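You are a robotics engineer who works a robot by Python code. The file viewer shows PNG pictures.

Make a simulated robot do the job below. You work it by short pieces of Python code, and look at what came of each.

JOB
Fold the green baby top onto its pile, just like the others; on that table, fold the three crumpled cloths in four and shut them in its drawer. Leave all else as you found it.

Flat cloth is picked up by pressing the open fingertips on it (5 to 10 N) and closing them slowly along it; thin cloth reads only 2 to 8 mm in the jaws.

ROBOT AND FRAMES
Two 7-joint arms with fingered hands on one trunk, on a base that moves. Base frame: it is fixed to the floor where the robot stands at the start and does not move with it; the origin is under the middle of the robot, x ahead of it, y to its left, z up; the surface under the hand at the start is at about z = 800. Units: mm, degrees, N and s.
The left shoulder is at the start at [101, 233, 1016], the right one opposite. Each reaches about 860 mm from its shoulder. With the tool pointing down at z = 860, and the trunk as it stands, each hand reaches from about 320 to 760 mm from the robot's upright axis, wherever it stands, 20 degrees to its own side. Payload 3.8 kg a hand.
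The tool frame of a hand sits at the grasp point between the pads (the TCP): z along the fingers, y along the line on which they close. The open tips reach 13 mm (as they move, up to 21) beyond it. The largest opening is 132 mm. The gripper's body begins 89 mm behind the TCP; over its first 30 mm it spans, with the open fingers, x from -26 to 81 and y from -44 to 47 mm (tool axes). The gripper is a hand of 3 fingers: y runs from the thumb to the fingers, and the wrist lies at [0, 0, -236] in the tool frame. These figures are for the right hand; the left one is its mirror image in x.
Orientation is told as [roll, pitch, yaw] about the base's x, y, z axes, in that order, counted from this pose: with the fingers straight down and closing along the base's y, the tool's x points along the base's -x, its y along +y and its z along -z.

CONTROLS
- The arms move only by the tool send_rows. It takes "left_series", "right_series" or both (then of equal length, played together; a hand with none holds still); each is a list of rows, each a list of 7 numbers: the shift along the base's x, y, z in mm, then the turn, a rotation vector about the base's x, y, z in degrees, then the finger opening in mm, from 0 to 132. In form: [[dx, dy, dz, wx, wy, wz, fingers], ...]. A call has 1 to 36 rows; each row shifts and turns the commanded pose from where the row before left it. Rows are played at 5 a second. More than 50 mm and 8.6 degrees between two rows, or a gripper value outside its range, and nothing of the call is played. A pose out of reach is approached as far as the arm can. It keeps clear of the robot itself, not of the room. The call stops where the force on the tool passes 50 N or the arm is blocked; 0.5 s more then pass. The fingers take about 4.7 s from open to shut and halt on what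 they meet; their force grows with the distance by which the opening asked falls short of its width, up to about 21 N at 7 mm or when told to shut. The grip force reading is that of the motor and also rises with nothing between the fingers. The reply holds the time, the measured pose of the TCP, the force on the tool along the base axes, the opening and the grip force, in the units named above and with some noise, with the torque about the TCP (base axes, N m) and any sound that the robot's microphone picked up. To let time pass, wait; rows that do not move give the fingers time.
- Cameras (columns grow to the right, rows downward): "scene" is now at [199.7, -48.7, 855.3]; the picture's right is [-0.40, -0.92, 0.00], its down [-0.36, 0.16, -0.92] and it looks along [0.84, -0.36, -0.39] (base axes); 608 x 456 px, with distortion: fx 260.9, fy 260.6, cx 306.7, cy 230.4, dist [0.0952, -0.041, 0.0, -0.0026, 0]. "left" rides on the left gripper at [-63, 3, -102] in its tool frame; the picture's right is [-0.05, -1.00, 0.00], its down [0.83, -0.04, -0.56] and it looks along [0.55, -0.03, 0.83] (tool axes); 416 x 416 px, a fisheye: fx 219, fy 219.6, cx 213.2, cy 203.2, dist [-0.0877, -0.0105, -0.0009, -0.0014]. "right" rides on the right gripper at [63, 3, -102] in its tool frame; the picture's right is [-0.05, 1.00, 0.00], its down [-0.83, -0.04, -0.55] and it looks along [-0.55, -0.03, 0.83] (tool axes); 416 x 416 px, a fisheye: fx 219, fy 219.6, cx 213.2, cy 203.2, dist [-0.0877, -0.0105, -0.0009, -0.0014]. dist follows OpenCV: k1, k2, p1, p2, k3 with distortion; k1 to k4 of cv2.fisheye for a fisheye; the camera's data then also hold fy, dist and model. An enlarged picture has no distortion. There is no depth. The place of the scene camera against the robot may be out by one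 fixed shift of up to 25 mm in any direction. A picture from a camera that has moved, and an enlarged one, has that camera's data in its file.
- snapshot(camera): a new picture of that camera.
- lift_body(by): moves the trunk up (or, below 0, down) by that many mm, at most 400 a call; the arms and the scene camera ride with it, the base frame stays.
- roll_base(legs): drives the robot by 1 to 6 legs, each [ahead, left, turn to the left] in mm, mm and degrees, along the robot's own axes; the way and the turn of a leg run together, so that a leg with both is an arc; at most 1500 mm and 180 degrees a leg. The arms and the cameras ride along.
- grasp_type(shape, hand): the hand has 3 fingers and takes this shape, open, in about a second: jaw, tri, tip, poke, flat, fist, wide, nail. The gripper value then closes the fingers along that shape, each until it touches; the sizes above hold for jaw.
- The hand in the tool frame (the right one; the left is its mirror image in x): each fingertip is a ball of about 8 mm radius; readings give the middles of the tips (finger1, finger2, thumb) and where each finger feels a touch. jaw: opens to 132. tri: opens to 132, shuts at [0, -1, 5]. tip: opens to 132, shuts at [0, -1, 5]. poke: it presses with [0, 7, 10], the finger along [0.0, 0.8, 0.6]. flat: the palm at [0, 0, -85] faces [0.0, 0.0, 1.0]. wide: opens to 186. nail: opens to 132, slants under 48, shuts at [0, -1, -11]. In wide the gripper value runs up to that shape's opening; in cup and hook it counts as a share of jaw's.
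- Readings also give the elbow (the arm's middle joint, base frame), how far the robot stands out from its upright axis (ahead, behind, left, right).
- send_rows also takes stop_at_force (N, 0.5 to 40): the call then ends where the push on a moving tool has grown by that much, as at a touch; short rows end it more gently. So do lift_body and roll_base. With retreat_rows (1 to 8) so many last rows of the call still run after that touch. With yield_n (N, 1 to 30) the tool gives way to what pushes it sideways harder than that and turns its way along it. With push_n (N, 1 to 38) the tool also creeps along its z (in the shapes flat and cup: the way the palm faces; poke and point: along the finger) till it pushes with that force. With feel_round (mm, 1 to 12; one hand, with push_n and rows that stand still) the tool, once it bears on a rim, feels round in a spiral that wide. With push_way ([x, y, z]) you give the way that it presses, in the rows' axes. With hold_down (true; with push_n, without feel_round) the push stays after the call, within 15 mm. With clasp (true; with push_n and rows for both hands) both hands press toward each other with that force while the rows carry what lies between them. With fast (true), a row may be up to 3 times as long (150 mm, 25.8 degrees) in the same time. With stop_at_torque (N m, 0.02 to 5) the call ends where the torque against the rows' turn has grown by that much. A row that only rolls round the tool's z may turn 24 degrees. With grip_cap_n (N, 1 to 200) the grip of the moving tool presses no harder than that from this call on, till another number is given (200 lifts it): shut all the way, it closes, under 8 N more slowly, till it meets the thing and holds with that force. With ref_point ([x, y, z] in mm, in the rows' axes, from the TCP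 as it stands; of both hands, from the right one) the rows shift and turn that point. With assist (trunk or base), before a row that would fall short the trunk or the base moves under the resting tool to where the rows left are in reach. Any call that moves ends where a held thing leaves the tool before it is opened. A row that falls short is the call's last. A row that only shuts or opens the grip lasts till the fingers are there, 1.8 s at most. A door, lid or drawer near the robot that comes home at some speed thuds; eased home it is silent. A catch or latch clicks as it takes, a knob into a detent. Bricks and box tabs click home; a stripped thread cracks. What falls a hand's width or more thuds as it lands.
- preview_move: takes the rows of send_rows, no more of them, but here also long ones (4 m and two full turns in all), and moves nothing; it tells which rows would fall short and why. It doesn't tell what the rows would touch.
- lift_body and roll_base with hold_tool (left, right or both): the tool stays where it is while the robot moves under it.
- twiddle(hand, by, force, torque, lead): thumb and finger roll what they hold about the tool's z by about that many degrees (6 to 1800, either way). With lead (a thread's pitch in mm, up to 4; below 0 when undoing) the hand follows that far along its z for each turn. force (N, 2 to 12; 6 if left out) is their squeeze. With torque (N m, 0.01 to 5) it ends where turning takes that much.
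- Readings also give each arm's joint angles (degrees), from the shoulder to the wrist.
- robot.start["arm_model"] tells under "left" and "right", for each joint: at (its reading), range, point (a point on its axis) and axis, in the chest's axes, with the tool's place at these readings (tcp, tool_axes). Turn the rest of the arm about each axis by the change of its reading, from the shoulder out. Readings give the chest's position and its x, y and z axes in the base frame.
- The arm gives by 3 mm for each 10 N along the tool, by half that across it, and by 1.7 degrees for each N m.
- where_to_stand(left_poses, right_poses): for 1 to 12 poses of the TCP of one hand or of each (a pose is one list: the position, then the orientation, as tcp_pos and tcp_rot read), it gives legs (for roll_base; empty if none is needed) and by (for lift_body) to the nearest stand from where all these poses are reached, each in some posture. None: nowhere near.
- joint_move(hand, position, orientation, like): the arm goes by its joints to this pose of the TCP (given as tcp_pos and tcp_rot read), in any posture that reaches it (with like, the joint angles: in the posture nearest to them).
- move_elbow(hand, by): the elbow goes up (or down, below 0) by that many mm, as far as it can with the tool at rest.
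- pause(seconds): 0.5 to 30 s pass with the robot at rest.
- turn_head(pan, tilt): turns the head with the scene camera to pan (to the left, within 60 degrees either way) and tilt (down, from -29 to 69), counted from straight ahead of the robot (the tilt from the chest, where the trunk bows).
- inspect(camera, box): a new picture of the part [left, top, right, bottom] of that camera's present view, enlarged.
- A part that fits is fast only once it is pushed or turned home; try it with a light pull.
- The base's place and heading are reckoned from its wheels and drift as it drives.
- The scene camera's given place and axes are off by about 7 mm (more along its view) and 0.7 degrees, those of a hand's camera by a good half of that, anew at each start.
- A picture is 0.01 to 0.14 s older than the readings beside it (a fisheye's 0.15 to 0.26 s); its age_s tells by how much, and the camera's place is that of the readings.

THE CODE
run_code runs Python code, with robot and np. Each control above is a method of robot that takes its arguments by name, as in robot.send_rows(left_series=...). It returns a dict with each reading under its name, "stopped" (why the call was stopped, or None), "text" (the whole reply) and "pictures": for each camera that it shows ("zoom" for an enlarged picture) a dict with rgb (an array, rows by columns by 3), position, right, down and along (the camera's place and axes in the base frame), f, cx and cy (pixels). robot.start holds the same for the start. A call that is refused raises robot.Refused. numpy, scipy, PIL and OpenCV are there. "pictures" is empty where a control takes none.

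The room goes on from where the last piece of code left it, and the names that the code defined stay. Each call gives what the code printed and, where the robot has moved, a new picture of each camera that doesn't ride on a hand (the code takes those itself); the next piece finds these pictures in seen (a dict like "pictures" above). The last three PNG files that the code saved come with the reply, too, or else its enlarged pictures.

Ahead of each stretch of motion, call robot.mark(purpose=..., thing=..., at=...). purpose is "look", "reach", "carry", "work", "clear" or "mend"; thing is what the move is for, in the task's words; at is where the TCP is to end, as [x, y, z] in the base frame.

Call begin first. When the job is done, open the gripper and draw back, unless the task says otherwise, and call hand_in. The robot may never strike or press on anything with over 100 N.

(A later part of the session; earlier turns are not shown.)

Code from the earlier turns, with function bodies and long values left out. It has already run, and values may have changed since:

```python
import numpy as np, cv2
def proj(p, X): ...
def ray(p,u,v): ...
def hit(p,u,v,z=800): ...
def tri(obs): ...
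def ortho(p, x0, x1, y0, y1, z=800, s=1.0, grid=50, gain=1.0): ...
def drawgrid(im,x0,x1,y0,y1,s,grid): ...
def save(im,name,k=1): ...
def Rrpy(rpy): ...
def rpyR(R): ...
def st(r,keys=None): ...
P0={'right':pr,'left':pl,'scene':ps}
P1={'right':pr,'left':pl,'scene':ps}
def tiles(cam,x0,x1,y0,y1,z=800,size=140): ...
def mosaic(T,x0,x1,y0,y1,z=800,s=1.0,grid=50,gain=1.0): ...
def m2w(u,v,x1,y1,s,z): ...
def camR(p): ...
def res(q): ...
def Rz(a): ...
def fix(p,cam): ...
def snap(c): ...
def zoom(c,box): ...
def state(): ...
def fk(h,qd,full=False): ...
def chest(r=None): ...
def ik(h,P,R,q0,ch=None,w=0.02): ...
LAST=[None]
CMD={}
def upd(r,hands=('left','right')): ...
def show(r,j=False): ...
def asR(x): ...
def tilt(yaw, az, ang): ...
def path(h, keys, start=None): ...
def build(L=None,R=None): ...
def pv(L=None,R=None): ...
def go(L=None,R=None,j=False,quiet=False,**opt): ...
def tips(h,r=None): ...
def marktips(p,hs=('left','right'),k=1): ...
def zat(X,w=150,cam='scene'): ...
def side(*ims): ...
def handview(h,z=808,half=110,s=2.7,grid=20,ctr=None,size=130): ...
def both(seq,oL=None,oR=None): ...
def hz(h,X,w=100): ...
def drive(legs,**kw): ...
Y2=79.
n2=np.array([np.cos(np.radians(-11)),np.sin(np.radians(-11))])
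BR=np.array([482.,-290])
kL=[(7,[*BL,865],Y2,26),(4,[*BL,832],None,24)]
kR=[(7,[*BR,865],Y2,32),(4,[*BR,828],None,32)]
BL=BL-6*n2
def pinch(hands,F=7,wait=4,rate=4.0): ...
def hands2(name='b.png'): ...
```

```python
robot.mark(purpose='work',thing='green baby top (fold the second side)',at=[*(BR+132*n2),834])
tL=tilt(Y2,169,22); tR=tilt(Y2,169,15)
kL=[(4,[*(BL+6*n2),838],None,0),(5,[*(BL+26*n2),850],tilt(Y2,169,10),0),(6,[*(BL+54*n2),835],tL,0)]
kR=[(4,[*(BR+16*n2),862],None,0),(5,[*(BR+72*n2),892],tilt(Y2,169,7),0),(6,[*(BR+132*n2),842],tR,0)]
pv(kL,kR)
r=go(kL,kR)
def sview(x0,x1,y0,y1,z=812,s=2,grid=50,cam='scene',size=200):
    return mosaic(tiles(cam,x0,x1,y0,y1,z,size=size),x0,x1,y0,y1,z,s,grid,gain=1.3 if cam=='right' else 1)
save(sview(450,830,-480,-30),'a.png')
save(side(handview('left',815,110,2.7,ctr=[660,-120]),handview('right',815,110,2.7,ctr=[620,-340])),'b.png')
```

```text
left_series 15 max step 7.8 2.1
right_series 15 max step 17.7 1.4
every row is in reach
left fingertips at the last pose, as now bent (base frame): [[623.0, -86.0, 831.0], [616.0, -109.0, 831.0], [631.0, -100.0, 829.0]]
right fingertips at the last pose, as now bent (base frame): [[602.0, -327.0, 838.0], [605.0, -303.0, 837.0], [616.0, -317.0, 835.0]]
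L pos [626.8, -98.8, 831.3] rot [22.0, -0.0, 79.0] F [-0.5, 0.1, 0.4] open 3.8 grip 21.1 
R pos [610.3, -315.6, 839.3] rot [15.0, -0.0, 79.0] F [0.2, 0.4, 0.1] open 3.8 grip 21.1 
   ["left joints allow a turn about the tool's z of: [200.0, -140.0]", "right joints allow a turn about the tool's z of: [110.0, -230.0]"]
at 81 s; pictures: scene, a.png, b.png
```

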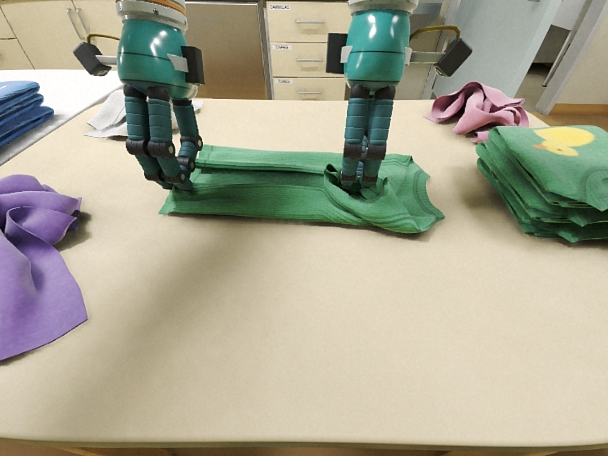

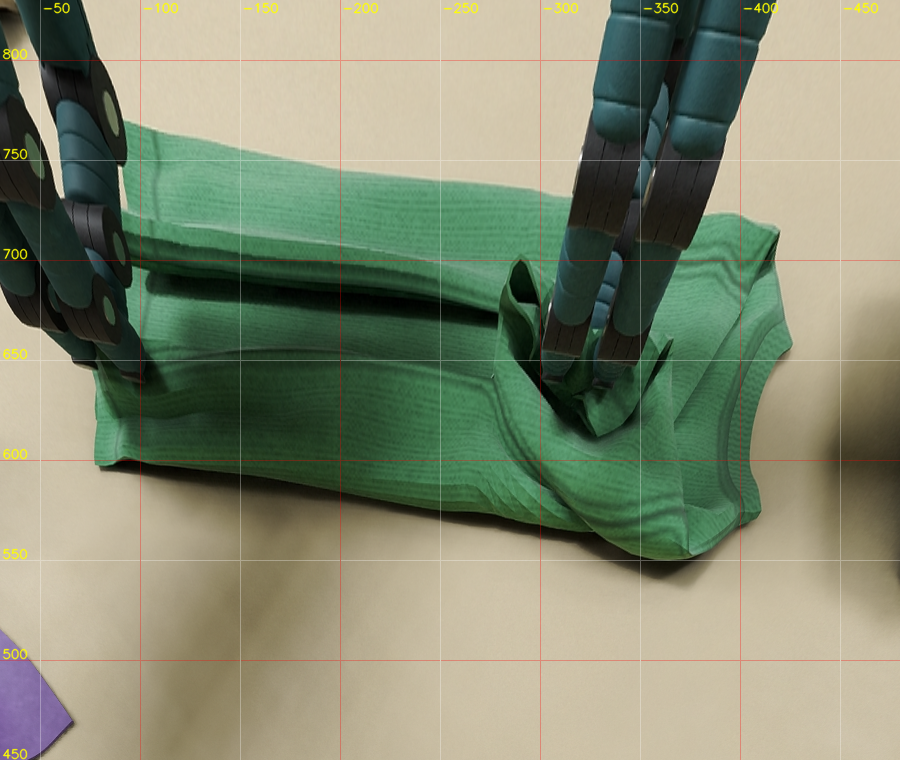

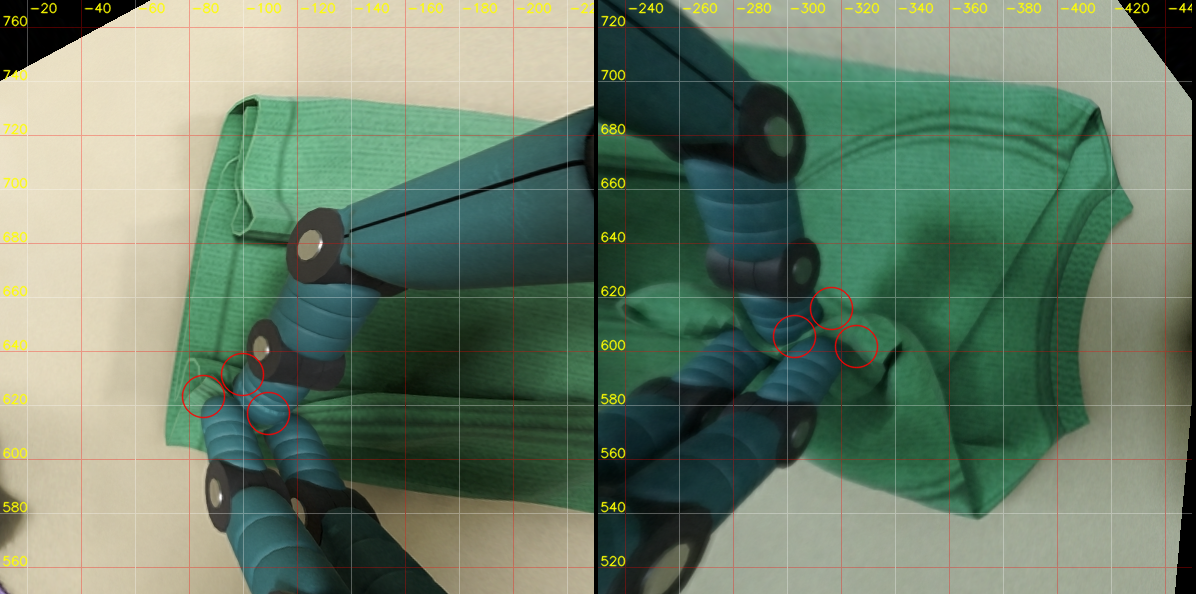

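```python
kL=[(5,[644,-102,830],tilt(Y2,169,28),0)]
kR=[(5,[635,-330,838],tilt(Y2,169,18),0)]
pv(kL,kR)
r=go(kL,kR)
save(side(sview(500,800,-450,-40,s=1.5),zat([600,-330,825],130)),'a.png')
save(side(handview('left',815,110,2.7,ctr=[660,-120]),handview('right',815,110,2.7,ctr=[620,-340])),'b.png')
```

```text
left_series 5 max step 4.4 1.2
right_series 5 max step 6.9 0.6
every row is in reach
left fingertips at the last pose, as now bent (base frame): [[640.0, -89.0, 826.0], [633.0, -112.0, 827.0], [647.0, -102.0, 823.0]]
right fingertips at the last pose, as now bent (base frame): [[625.0, -342.0, 834.0], [628.0, -318.0, 833.0], [639.0, -332.0, 831.0]]
L pos [643.2, -101.0, 826.3] rot [28.0, -0.0, 78.0] F [-0.6, -0.7, 0.3] open 3.8 grip 21.2 
R pos [634.3, -330.7, 834.8] rot [18.0, 0.0, 79.0] F [0.1, 0.7, 0.1] open 3.8 grip 21.2 
   ["left joints allow a turn about the tool's z of: [190.0, -150.0]", "right joints allow a turn about the tool's z of: [120.0, -220.0]"]
at 83 s; pictures: scene, a.png, b.png
```

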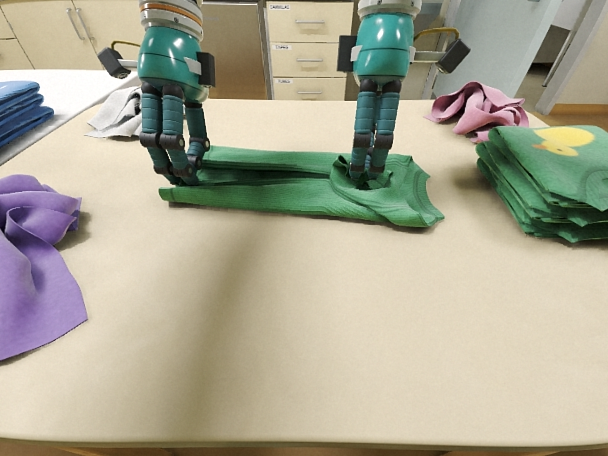

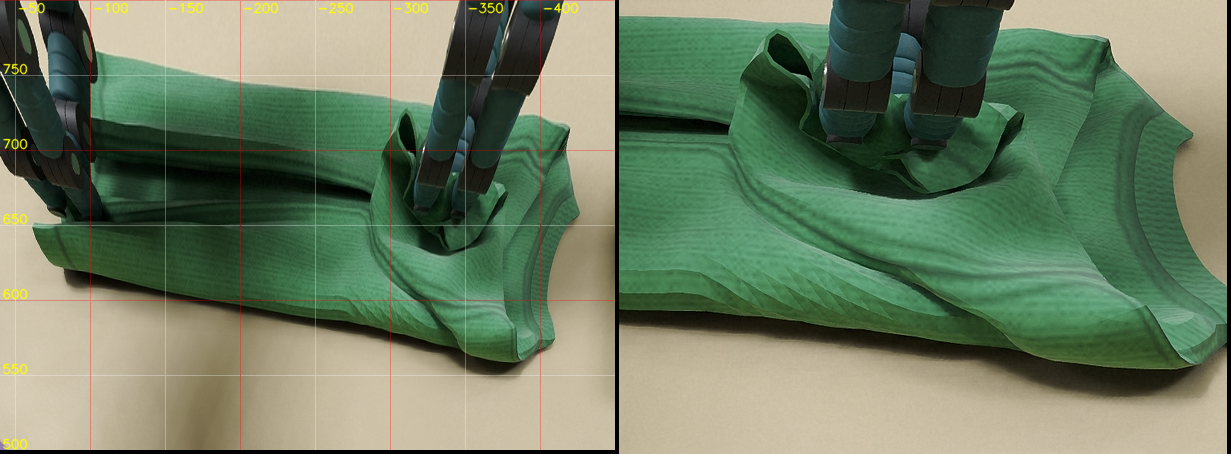

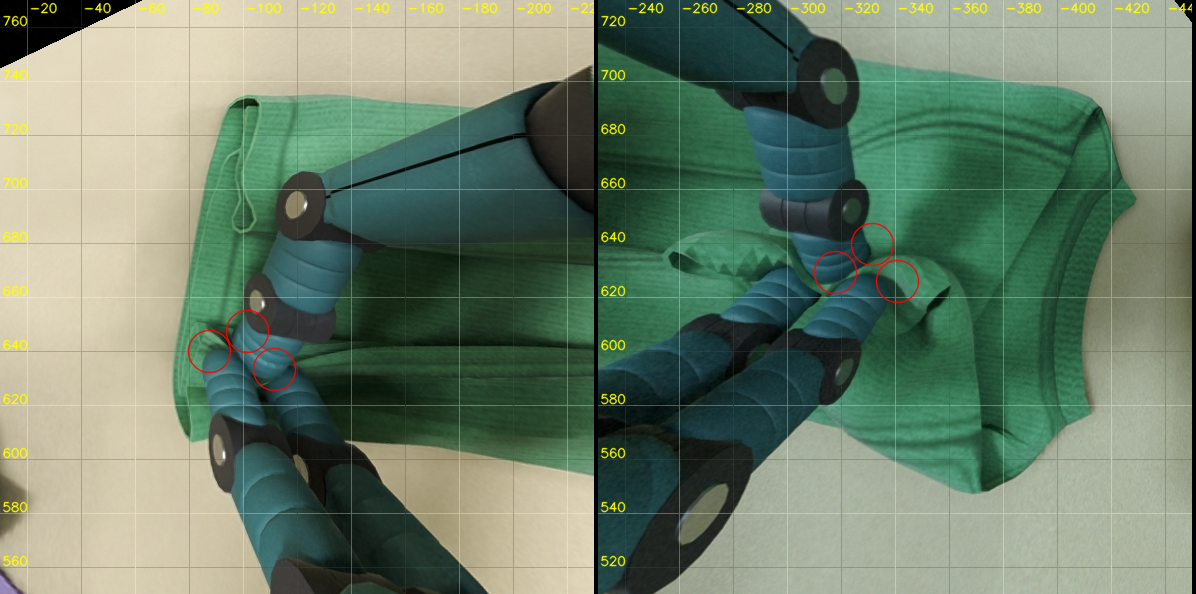

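```python
robot.mark(purpose='clear',thing='green baby top (second side folded)',at=[660,-100,900])
pL=CMD['left'][0].copy(); pR=CMD['right'][0].copy(); N=np.array([*n2,0]); U=np.array([0,0,1.])
r=go([(5,pL+8*N+4*U,None,24),(4,pL+28*N+14*U,None,30),(6,pL+20*N+[0,15,85],Y2,34)],[(5,pR+8*N+2*U,None,24),(4,pR+36*N+8*U,None,30),(6,pR+20*N+[0,0,85],Y2,34)])
save(side(sview(500,800,-450,-40,s=1.5),zat([600,-330,825],130)),'a.png')
save(side(handview('left',815,110,2.7,ctr=[660,-120]),handview('right',815,110,2.7,ctr=[620,-340])),'b.png')
```

```text
L pos [655.3, -103.4, 832.7] rot [28.0, -0.0, 79.0] F [-1.0, 0.3, 0.1] open 26.6 grip 0.0 
R pos [657.0, -335.3, 838.4] rot [18.0, -0.0, 79.0] F [0.2, 0.5, 0.1] open 25.6 grip 0.1 
   ['left hand out of reach, approached as far as the arm can: row 7 (row 7: the arm is stretched; short by 7.0 mm and 0.0 degrees)', "left joints allow a turn about the tool's z of: [180.0, -170.0]", "right joints allow a turn about the tool's z of: [130.0, -210.0]"]
at 86 s; pictures: scene, a.png, b.png
```

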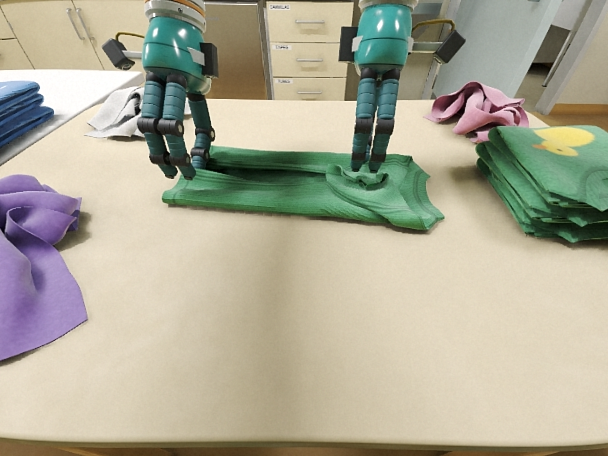

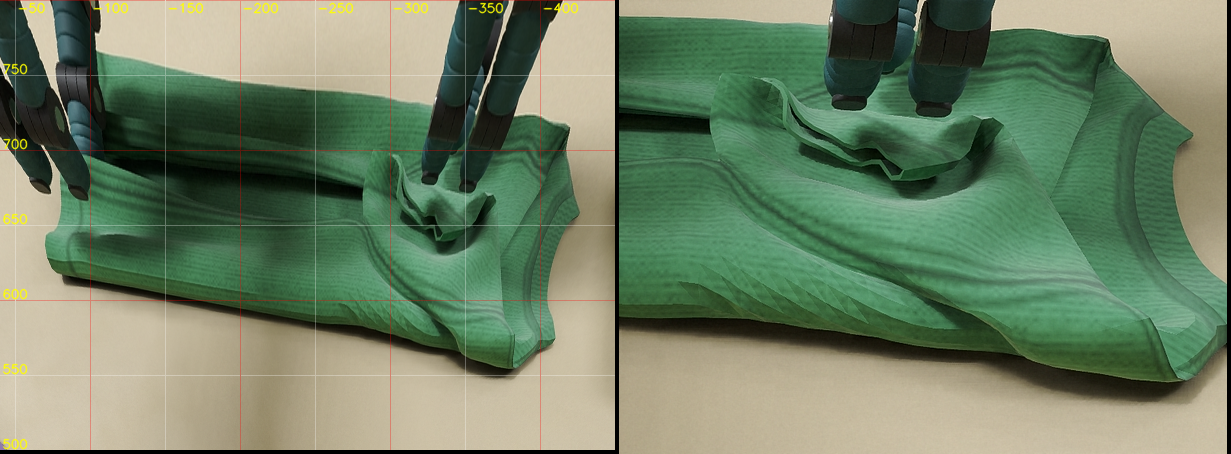

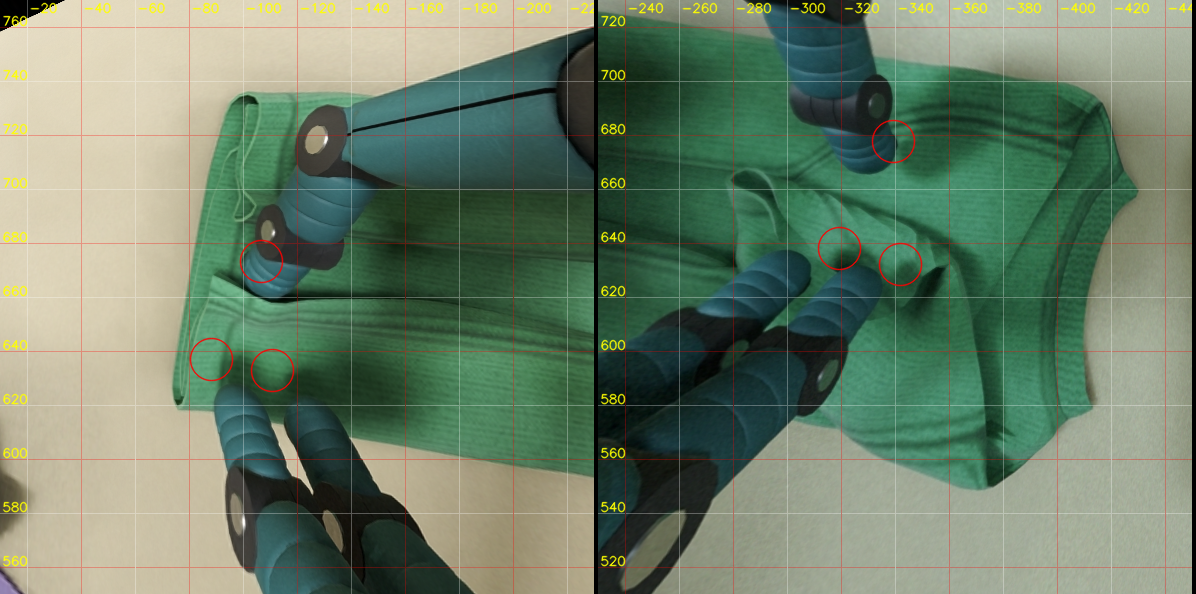

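```python
CMD['left'][2]=27; CMD['right'][2]=26
pL=CMD['left'][0].copy(); pR=CMD['right'][0].copy()
tS=tilt(Y2,-11,20)
r=go([(3,pL+[2,6,14],tilt(Y2,169,20),30),(6,pL+[0,25,75],Y2,34)],[(3,pR+[-4,0,18],tilt(Y2,169,8),32),(6,pR+[-30,5,35],tS,50)])
za=zat([630,-325,828],90); zb=hz('right',[630,-325,828],130)
def pixgrid(p,k=1.0,step=50):
    im=cv2.resize(p['rgb'],None,fx=k,fy=k,interpolation=cv2.INTER_CUBIC); H,W=p['rgb'].shape[:2]
    for u in range(0,W,step):
        cv2.line(im,(int(u*k),0),(int(u*k),6),(255,255,0),1); cv2.putText(im,str(u),(int(u*k)+2,16),0,0.38,(255,255,0),1,cv2.LINE_AA)
    for v in range(step,H,step):
        cv2.line(im,(0,int(v*k)),(6,int(v*k)),(255,255,0),1); cv2.putText(im,str(v),(7,int(v*k)+4),0,0.38,(255,255,0),1,cv2.LINE_AA)
    return im
save(side(za,zb),'a.png')
save(side(handview('left',815,110,2.7,ctr=[660,-120]),handview('right',822,110,2.7,ctr=[620,-340])),'b.png')
```

```text
L pos [655.7, -78.6, 907.6] rot [0.0, 0.0, 79.0] F [-0.2, 0.1, 0.0] open 32.7 grip 0.1 
R pos [627.3, -330.8, 873.9] rot [-20.0, -0.0, 79.0] F [0.6, 0.3, 0.2] open 48.6 grip 0.2 
   ["left joints allow a turn about the tool's z of: [210.0, -130.0]", "right joints allow a turn about the tool's z of: [120.0, -270.0]"]
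at 88 s; pictures: scene, a.png, b.png
```

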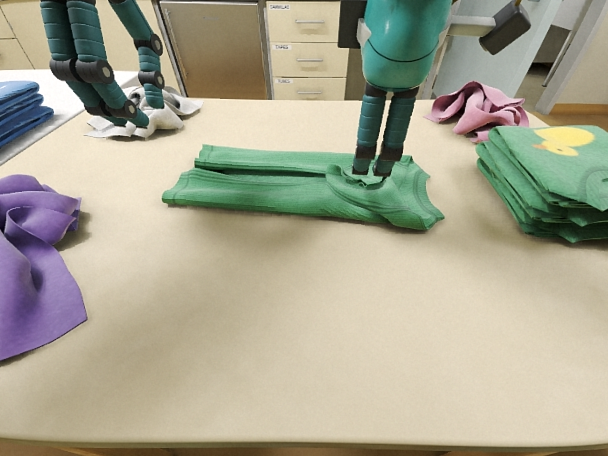

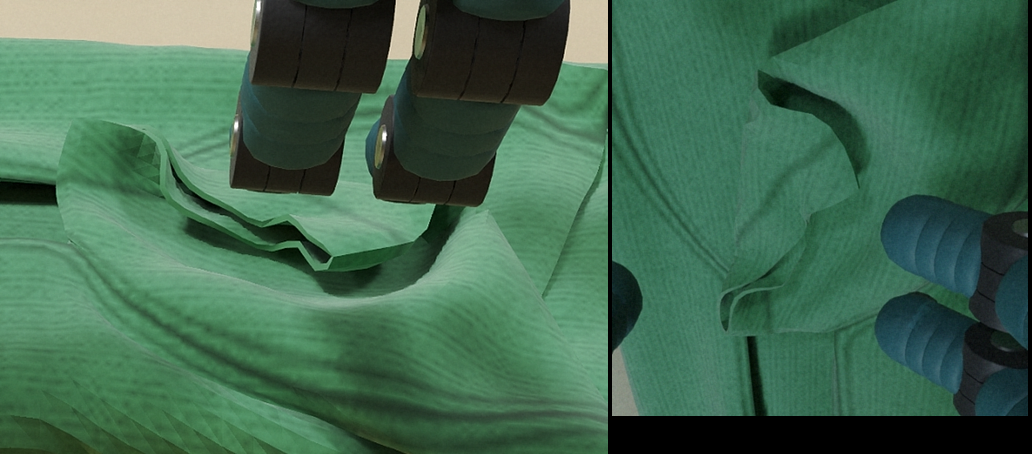

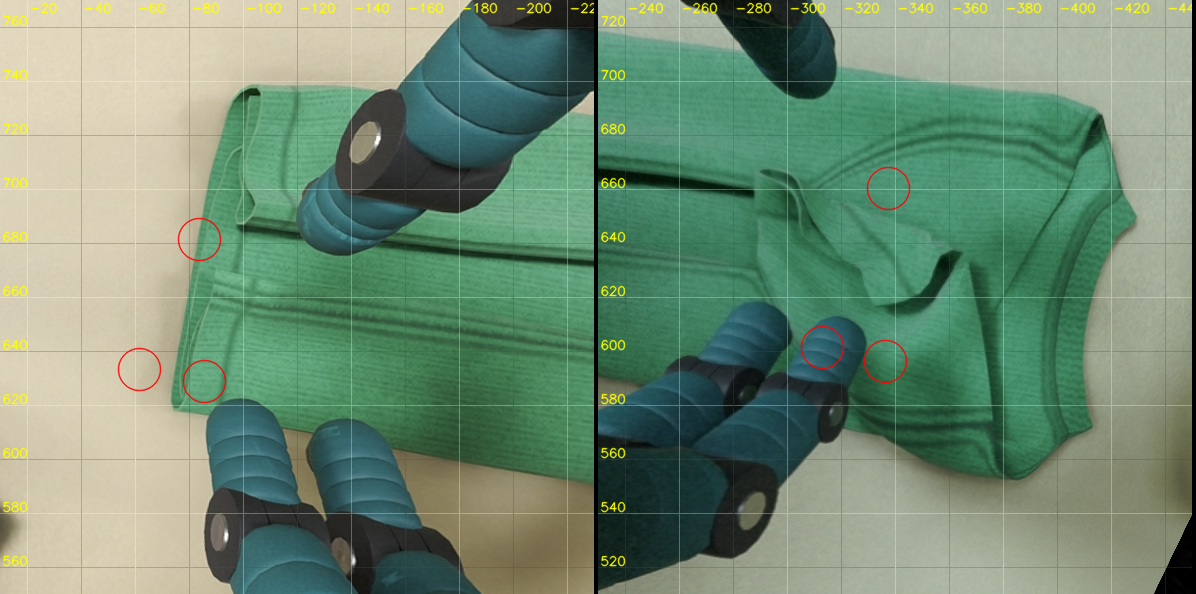

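```python
for a,b in [((330,264),(246,188)),((291,217),(196,215)),((72,122),(113,330)),((485,210),(147,68)),((70,243),(250,330))]:
    print(tri([(za,*a),(zb,*b)]))
print(tips('right').round(1))
```

```text
(array([ 618.49528085, -330.25785854,  825.08745374]), [4.0, 4.0])
(array([ 632.27480106, -325.15498929,  826.43358994]), [3.8, 3.8])
(array([ 669.0493082 , -287.33140557,  824.93505686]), [4.8, 4.8])
(array([ 636.41708936, -363.71900018,  825.21641419]), [2.5, 2.5])
(array([ 625.97538346, -283.72417475,  823.50018025]), [6.7, 6.7])
[[ 596.1 -336.4  857.1]
 [ 601.3 -313.1  856.5]
 [ 660.1 -337.6  881.5]]
at 88 s; pictures: none, as the robot has not moved
```

```python
pl=snap('left'); pr=snap('right')
def drawpts(p,pts,k=2,col=(255,0,0)):
    im=cv2.resize(p['rgb'],None,fx=k,fy=k,interpolation=cv2.INTER_CUBIC)
    for X in pts:
        u=(proj(p,np.array(X,float))+.5)*k-.5
        if abs(u).max()<5000: cv2.circle(im,(int(u[0]),int(u[1])),2,col,-1)
    return im
pts=[[x,-245,z] for x in (200,250,300,350) for z in (700,750,800,850,900,950)]
save(side(drawpts(pl,pts,1.5),drawpts(pr,pts,1.5)),'a.png')
print(robot.where_to_stand(right_poses=[[675,-99,813,0,0,169],[640,-250,985,*rpyR(tilt(169,79,25))],[614,-400,845,*rpyR(tilt(169,79,50))],[645,-255,820,0,0,-11],[690,-565,890,0,0,86]])['text'])
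c,C=chest()
for dx,dy in [(0,0),(40,40),(60,40),(30,70)]:
    qq=np.array(LAST[0]['right_joint angles']); 
    for P,R_ in [([660,-200,880],asR(130)),([675,-99,860],asR(169)),([675,-99,813],asR(169)),([640,-250,985],tilt(169,79,25)),([614,-400,845],tilt(169,79,50)),([630,-330,900],asR(80)),([645,-255,820],asR(-11)),([600,-400,1060],asR(40)),([500,-550,1040],asR(86)),([690,-565,890],asR(86))]:
        qq,e,el=ik('right',P,R_,qq,(c+[dx,dy,0],C)); print(dx,dy,P,np.round(qq),round(e,1))
```

```text
legs: [[75.0, 75.0, 0.0]]
by: -100.0
0 0 [660, -200, 880] [ 91.   7. -73.  46. -98.  85.  13.] 0.0
0 0 [675, -99, 860] [ 98. -16. -82.  11. -86.  75. -37.] 28.8
0 0 [675, -99, 813] [ 93. -17. -89.  11. -82.  69. -37.] 35.4
0 0 [640, -250, 985] [101.   3. -46.   5. -94.  95. -63.] 88.3
0 0 [614, -400, 845] [  70.   21.  -15.    5.  -93.   93. -106.] 94.1
0 0 [630, -330, 900] [  93.   -2.  -23.    5. -142.   99.   29.] 75.7
0 0 [645, -255, 820] [  88.  -11.  -16.    5. -153.   85.  127.] 37.3
0 0 [600, -400, 1060] [ 112.   11. -144.    8.  -16.  112.   62.] 107.8
0 0 [500, -550, 1040] [ 146.   74. -143.  117.  -58.   59.   42.] 0.0
0 0 [690, -565, 890] [ 106.   47. -129.   64.  -47.   57.   20.] 0.0
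40 40 [660, -200, 880] [ 88.  20. -76.  70. -97.  84.  24.] 0.0
40 40 [675, -99, 860] [ 93.  -4. -76.  35. -96.  82. -25.] 0.0
40 40 [675, -99, 813] [ 89. -10. -77.  25. -97.  77. -31.] 0.0
40 40 [640, -250, 985] [ 77.  44. -56.  99. -91.  76. -15.] 0.0
40 40 [614, -400, 845] [ 34.  56. -35.  94. -75.  58. -64.] 0.0
40 40 [630, -330, 900] [  68.   36.  -52.   94. -110.  102.   70.] 0.0
40 40 [645, -255, 820] [  60.   15.  -45.   78. -131.  103.  154.] 0.0
40 40 [600, -400, 1060] [ 80.  52. -44. 103. -89. 112. 113.] 0.0
40 40 [500, -550, 1040] [ 54.  84. -27. 123. -80. 104.  54.] 0.0
40 40 [690, -565, 890] [  64.   55.  -48.   76. -105.   93.   29.] 0.0
60 40 [660, -200, 880] [ 87.  22. -76.  76. -97.  84.  28.] 0.0
60 40 [675, -99, 860] [ 92.   0. -77.  47. -96.  82. -18.] 0.0
60 40 [675, -99, 813] [ 88.  -4. -79.  40. -97.  78. -21.] 0.0
60 40 [640, -250, 985] [ 78.  47. -58. 104. -90.  74. -12.] 0.0
60 40 [614, -400, 845] [ 32.  59. -37.  99. -74.  55. -63.] 0.0
60 40 [630, -330, 900] [  67.   37.  -52.   99. -109.  102.   74.] 0.0
60 40 [645, -255, 820] [  58.   16.  -44.   83. -132.  105.  156.] 0.0
60 40 [600, -400, 1060] [ 79.  54. -43. 108. -87. 112. 116.] 0.0
60 40 [500, -550, 1040] [ 50.  86. -23. 127. -78. 103.  55.] 0.0
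60 40 [690, -565, 890] [  60.   58.  -46.   82. -105.   94.   32.] 0.0
30 70 [660, -200, 880] [ 87.  24. -75.  72. -96.  84.  21.] 0.0
30 70 [675, -99, 860] [ 91.   2. -76.  42. -96.  82. -25.] 0.0
30 70 [675, -99, 813] [ 88.  -3. -78.  34. -97.  77. -29.] 0.0
30 70 [640, -250, 985] [ 77.  48. -57.  98. -88.  75. -20.] 0.0
30 70 [614, -400, 845] [ 35.  58. -35.  89. -71.  61. -70.] 0.0
30 70 [630, -330, 900] [  70.   41.  -56.   93. -106.   97.   68.] 0.0
30 70 [645, -255, 820] [  62.   22.  -49.   78. -125.   98.  154.] 0.0
30 70 [600, -400, 1060] [ 78.  55. -43. 101. -89. 112. 108.] 0.0
30 70 [500, -550, 1040] [ 53.  88. -29. 119. -80. 101.  47.] 0.0
30 70 [690, -565, 890] [  65.   56.  -49.   69. -104.   92.   23.] 0.0
at 88 s; pictures: scene, a.png
```

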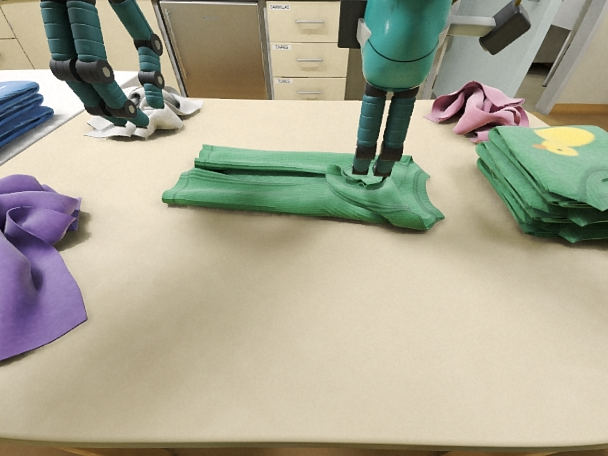

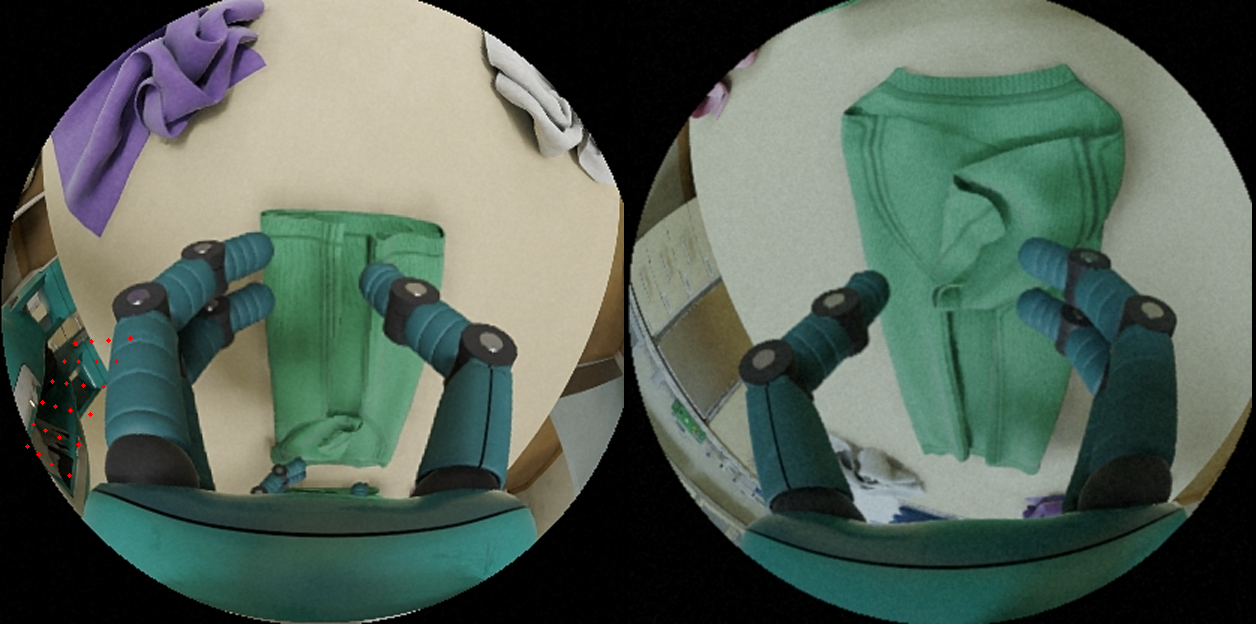

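```python
def hity(p,u,v,y):
    D=ray(p,u,v); o=np.asarray(p['position']); return o+D*(y-o[1])/D[1]
# left camera as it stood at 57 s (base x=-29.6)
Rt=Rrpy([0,0,86]); pc=dict(P1['left']); pc['position']=np.array([319.9,-92.9,906.3])+Rt@np.array([-63,3,-102.])
pc['right'],pc['down'],pc['along']=Rt@np.array([-0.05,-1,0]),Rt@np.array([0.83,-0.04,-0.56]),Rt@np.array([0.55,-0.03,0.83])
for nm,u,v,y in [('toe',245,155,-140),('heel joint',200,185,-140),('shin top',100,215,-120),('thigh',85,290,-120),('thigh2',70,340,-130),('belly',60,330,-170),('belly2',80,450,-237),('Rthigh',160,290,-340)]:
    X=hity(pc,u/1.5,v/1.5,y); print(nm,np.round(X-[-29.6,-237,0]))
save(side(drawpts(P1['left'],[],1.5),drawpts(P0['left'],[],1.5)),'a.png')
```

```text
toe [113.  97. -27.]
heel joint [122.  97. 424.]
shin top [  5. 117. 608.]
thigh [173. 117. 847.]
thigh2 [186. 107. 894.]
belly [ 90.  67. 835.]
belly2 [131.   0. 926.]
Rthigh [   7. -103.  474.]
at 88 s; pictures: a.png
```

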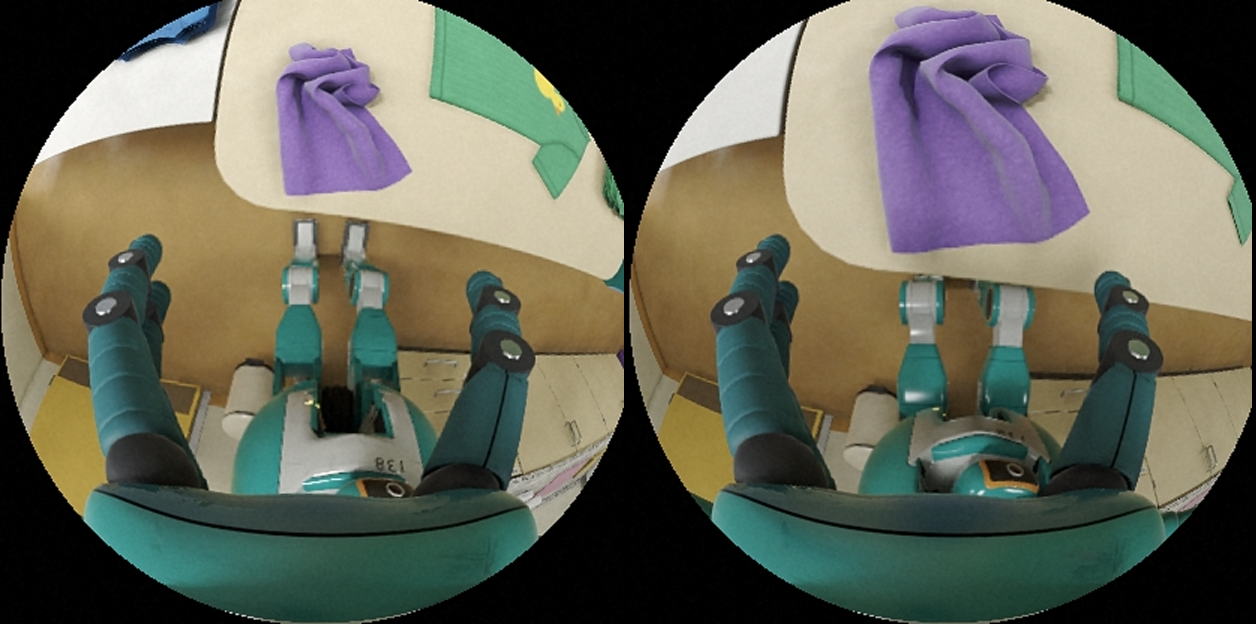

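```python
robot.mark(purpose='reach',thing='green baby top (hem)',at=[675,-99,816])
r=drive([[52,53,0]])
HM=np.array([675.,-99])
kL=[(14,[600,110,985],Y2,40)]
kR=[(11,[HM[0],HM[1]-8,885],169,36),(3,[*HM,852],169,36)]
pv(kL,kR)
r=go(kL,kR,j=True)
save(side(handview('right',815,80,3.5,size=150),sview(560,800,-260,-20,815,2.33,20)),'a.png')
```

```text
L pos [714.2, -26.2, 905.7] rot [0.0, 0.0, 79.0] F [-0.1, 0.8, 0.1] open 32.9 grip 0.0 
R pos [685.4, -277.8, 872.6] rot [-20.0, 0.0, 79.0] F [0.7, -0.2, 0.5] open 48.6 grip 0.0 
base [192.1, -193.3, -3.6] [580.0, 280.0, 480.0, 380.0]
left_series 14 max step 17.3 0.0
right_series 14 max step 25.1 8.3
every row is in reach
left fingertips at the last pose, as now bent (base frame): [[576.0, 124.0, 984.0], [571.0, 101.0, 983.0], [623.0, 103.0, 985.0]]
right fingertips at the last pose, as now bent (base frame): [[679.0, -135.0, 849.0], [655.0, -131.0, 849.0], [680.0, -67.0, 851.0]]
L pos [598.1, 107.7, 988.4] rot [-0.0, -0.0, 79.0] F [-0.6, -0.1, 0.0] open 38.2 grip 0.0 q [78, 88, -68, 117, -82, 84, 40]
R pos [673.3, -100.6, 855.1] rot [-0.0, 0.0, 169.0] F [0.1, 0.2, 0.2] open 35.0 grip 0.1 q [93, 3, -82, 50, -92, 79, -17]
   ["left joints allow a turn about the tool's z of: [210.0, -130.0]", "right joints allow a turn about the tool's z of: [190.0, -150.0]"]
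at 93 s; pictures: scene, a.png
```

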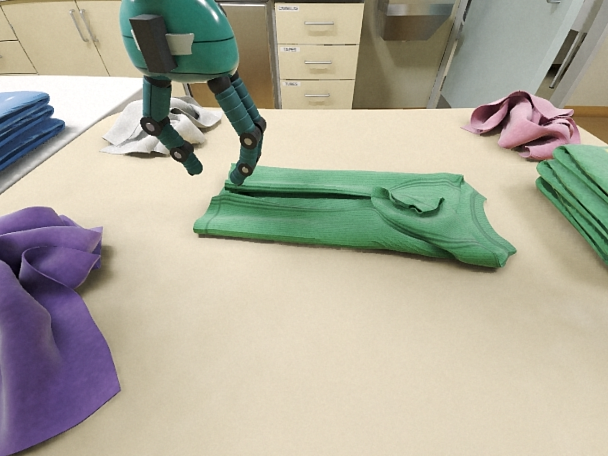

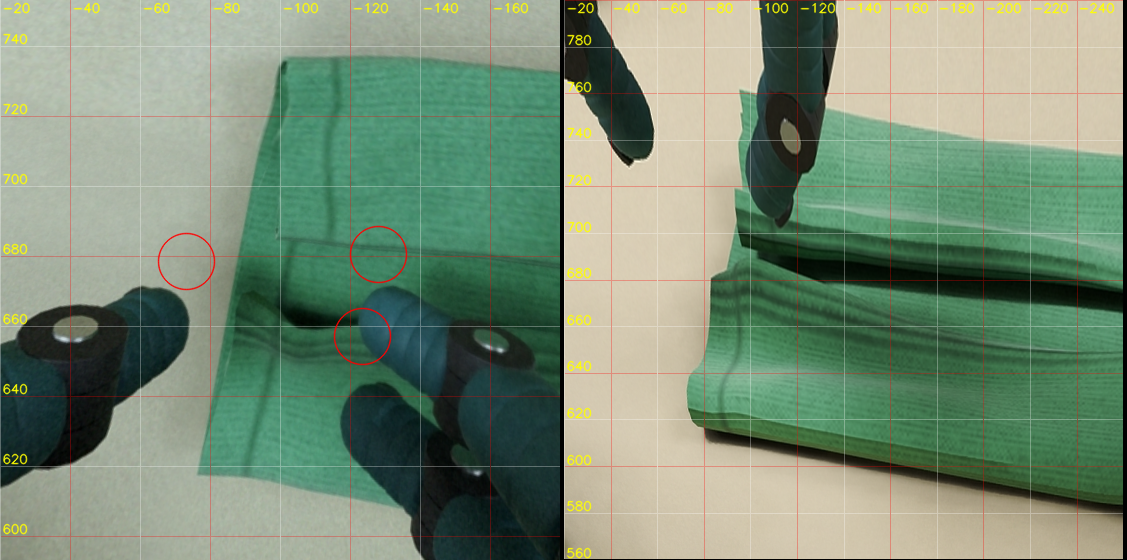

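```python
HM=np.array([675.,-104])
robot.mark(purpose='work',thing='green baby top (pinch the hem)',at=[*HM,815])
go(None,[(4,[*HM,824],None,None)],quiet=True)
r=pinch(['right'],wait=5)
save(side(zoom('right',[110,70,310,270]),zat([*HM,820],140)),'b.png')
```

```text
L pos [597.6, 107.6, 988.7] rot [-0.0, -0.0, 79.0] F [-0.5, -0.1, 0.0] open 38.2 grip 0.2 
R pos [673.4, -105.9, 814.5] rot [0.0, 0.0, 169.0] F [0.3, -0.9, 5.9] open 4.0 grip 21.0 
   ["right joints allow a turn about the tool's z of: [190.0, -150.0]"]
at 100 s; pictures: scene, b.png
```

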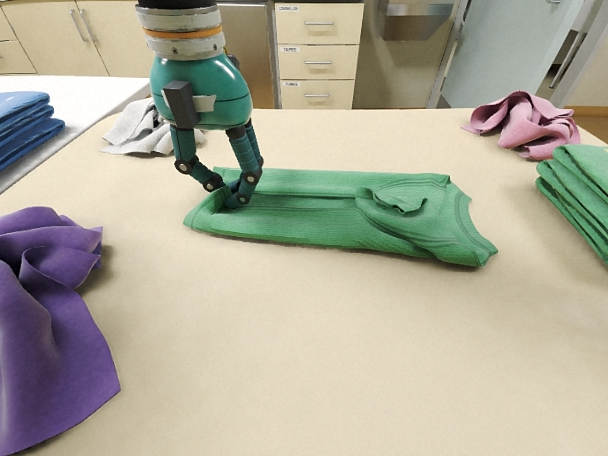

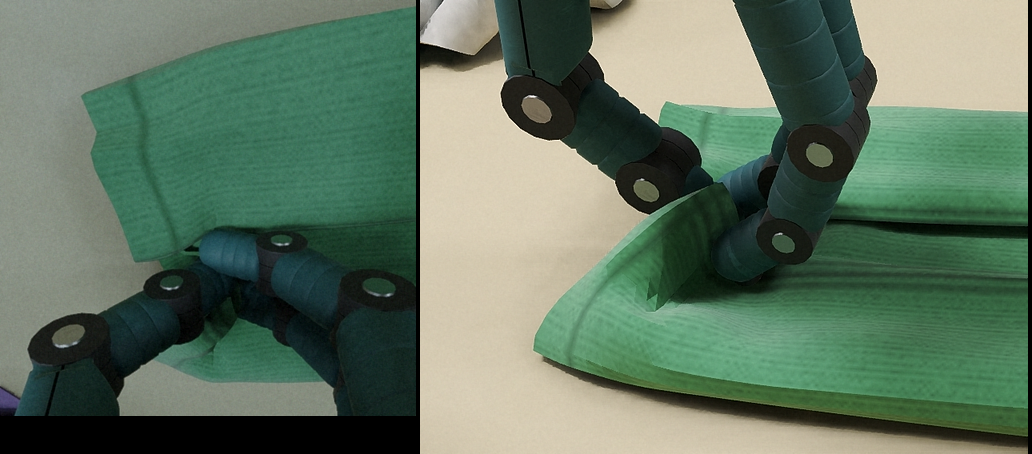

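```python
u2=np.array([np.cos(np.radians(-101.3)),np.sin(np.radians(-101.3))]); H0=CMD['right'][0][:2].copy()
robot.mark(purpose='work',thing='green baby top (fold hem up to the collar)',at=[*(H0+285*u2),845])
kR=[(5,[*(H0+22*u2),872],tilt(169,79,-8),0),(6,[*(H0+100*u2),925],tilt(169,79,5),0),(4,[*(H0+160*u2),928],tilt(169,79,18),0)]
pv(None,kR)
r=go(None,kR)
save(side(snap('right'),zat([640,-260,860],260),snap('left')),'b.png')
```

```text
right_series 15 max step 17.6 3.2
every row is in reach
right fingertips at the last pose, as now bent (base frame): [[654.0, -264.0, 925.0], [629.0, -266.0, 920.0], [643.0, -258.0, 926.0]]
L pos [597.8, 107.8, 988.8] rot [-0.0, -0.0, 79.0] F [-0.5, -0.1, -0.3] open 38.2 grip 0.1 
R pos [641.2, -262.3, 925.4] rot [-18.0, -0.0, 169.0] F [-0.3, 0.2, 0.2] open 3.2 grip 21.0 
   ["right joints allow a turn about the tool's z of: [180.0, -150.0]"]
at 104 s; pictures: scene, b.png
```

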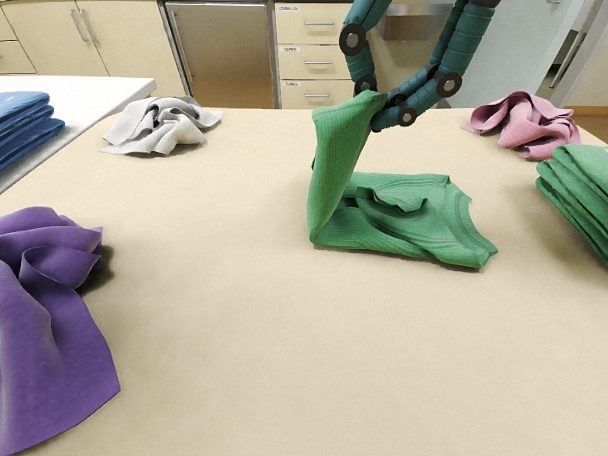

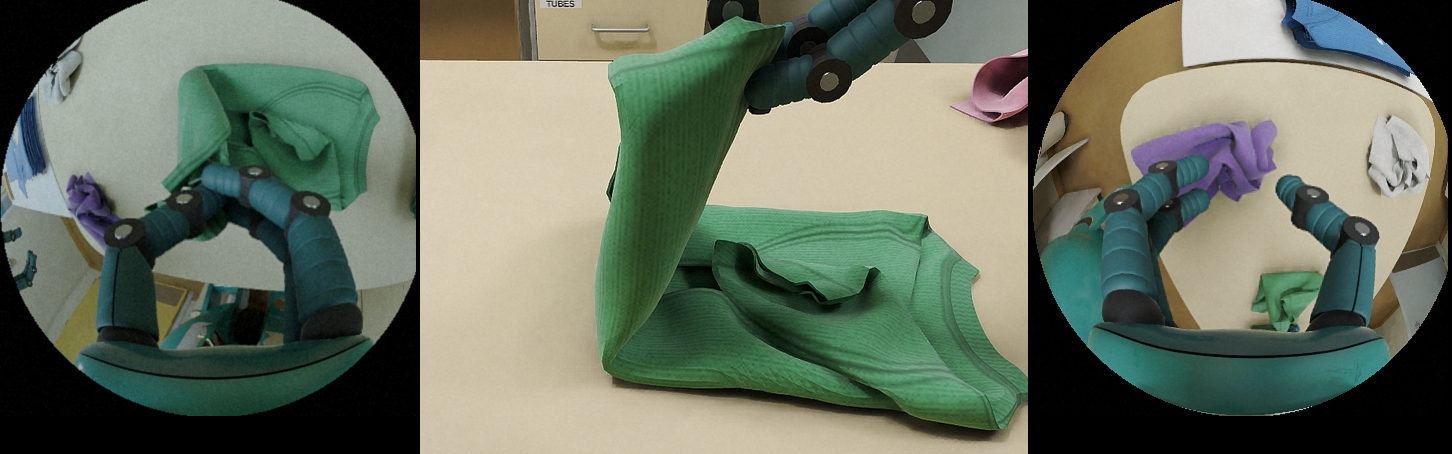

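```python
save(side(hz('left',[660,-240,870],90),hz('right',[680,-240,870],150),zat([660,-240,890],160)),'b.png')
```

```text
at 104 s; pictures: b.png
```

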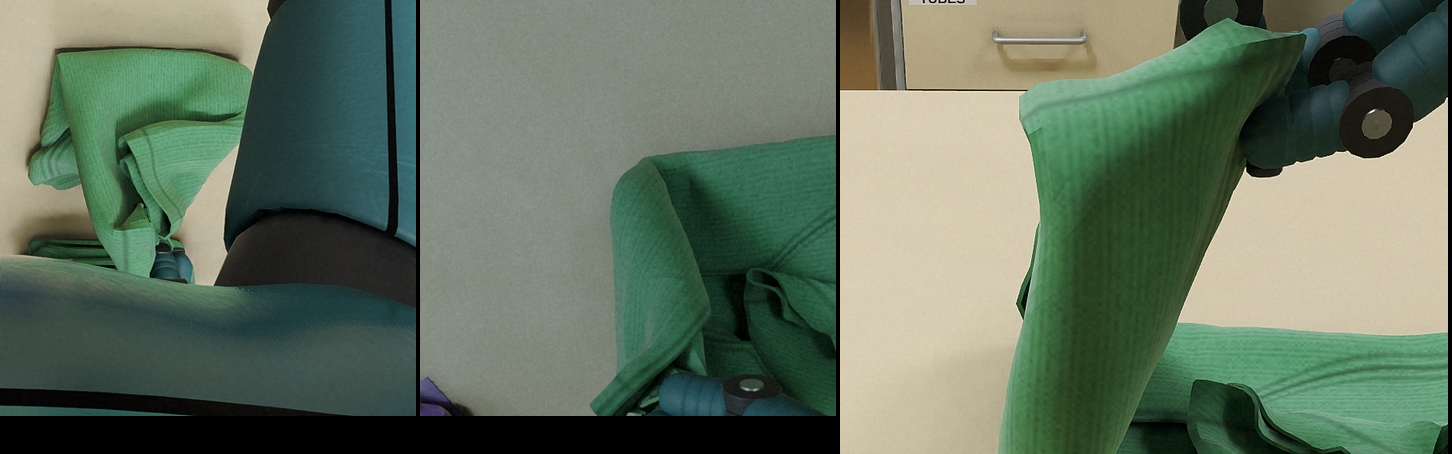

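```python
kR=[(5,[*(H0+222*u2),900],tilt(169,79,35),0),(5,[*(H0+268*u2),850],tilt(169,79,45),0)]
pv(None,kR)
r=go(None,kR)
save(side(sview(520,780,-440,-180,820,2.3,20),handview('right',822,130,2.3,ctr=[650,-310])),'a.png')
save(side(hz('left',[650,-300,825],80),zat([640,-300,830],240)),'b.png')
```

```text
right_series 10 max step 14.3 3.4
every row is in reach
right fingertips at the last pose, as now bent (base frame): [[633.0, -370.0, 848.0], [608.0, -369.0, 840.0], [621.0, -365.0, 849.0]]
L pos [597.9, 107.6, 988.8] rot [-0.0, -0.0, 79.0] F [-0.5, 0.2, -0.1] open 38.2 grip 0.1 
R pos [620.3, -368.8, 847.4] rot [-45.0, 0.0, 169.0] F [0.0, 0.3, 0.3] open 3.0 grip 21.3 
   ["right joints allow a turn about the tool's z of: [320.0, -110.0]"]
at 107 s; pictures: scene, a.png, b.png
```

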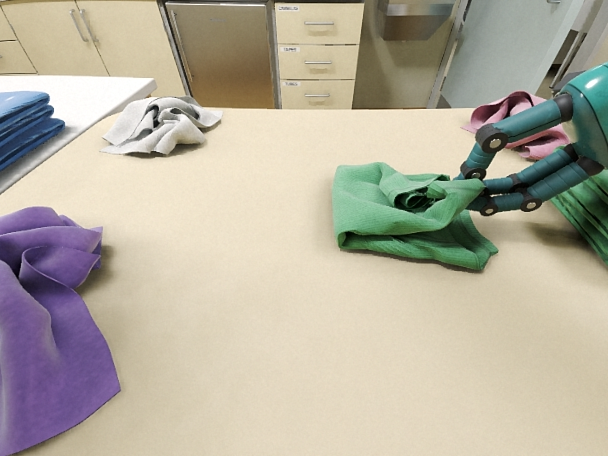

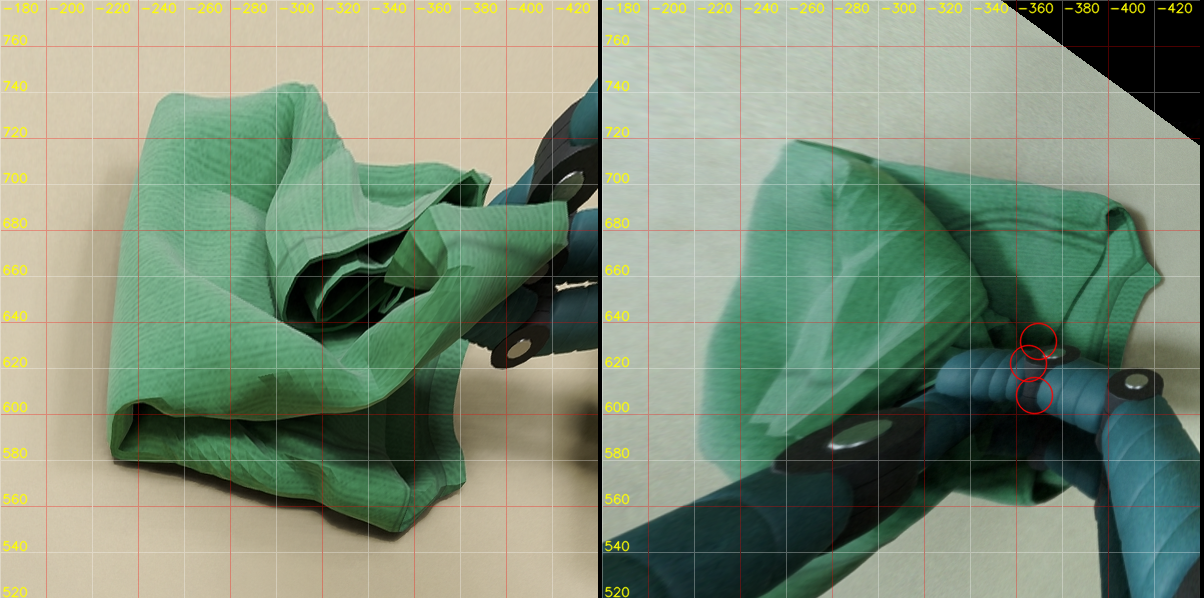

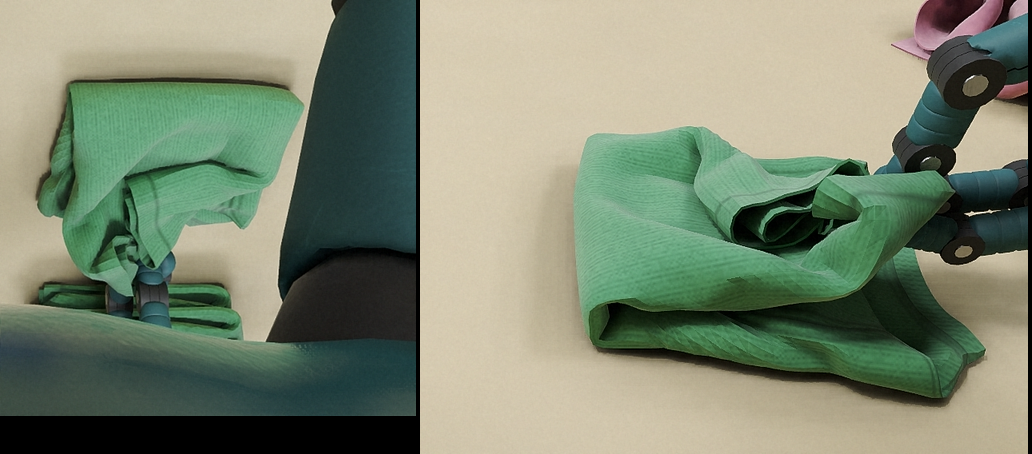

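```python
U2=np.array([*u2,0]); p=np.array([612,-380,839.])
kR=[(3,p,tilt(169,79,45),0),(5,p+[0,0,3]+4*U2,None,22),(4,p+30*U2+[0,0,22],tilt(169,79,38),28),(7,[625,-370,935],tilt(150,79,10),34)]
pv(None,kR)
r=go(None,kR)
save(side(sview(520,780,-440,-180,820,2.3,20),handview('right',825,130,2.3,ctr=[650,-310])),'a.png')
zl=hz('left',[650,-320,825],80); zs=zat([640,-310,830],220); zr=hz('right',[640,-320,825],190)
save(side(zl,zs,zr),'b.png')
```

```text
right_series 19 max step 18.9 4.8
every row is in reach
right fingertips at the last pose, as now bent (base frame): [[636.0, -375.0, 932.0], [611.0, -369.0, 929.0], [627.0, -366.0, 932.0]]
L pos [598.0, 107.8, 988.4] rot [-0.0, -0.0, 79.0] F [-0.4, 0.3, -0.1] open 38.2 grip 0.0 
R pos [623.9, -369.3, 932.8] rot [-10.0, -3.0, 150.0] F [0.1, 0.3, 0.3] open 32.9 grip 0.1 
   ["right joints allow a turn about the tool's z of: [170.0, -170.0]"]
at 111 s; pictures: scene, a.png, b.png
```

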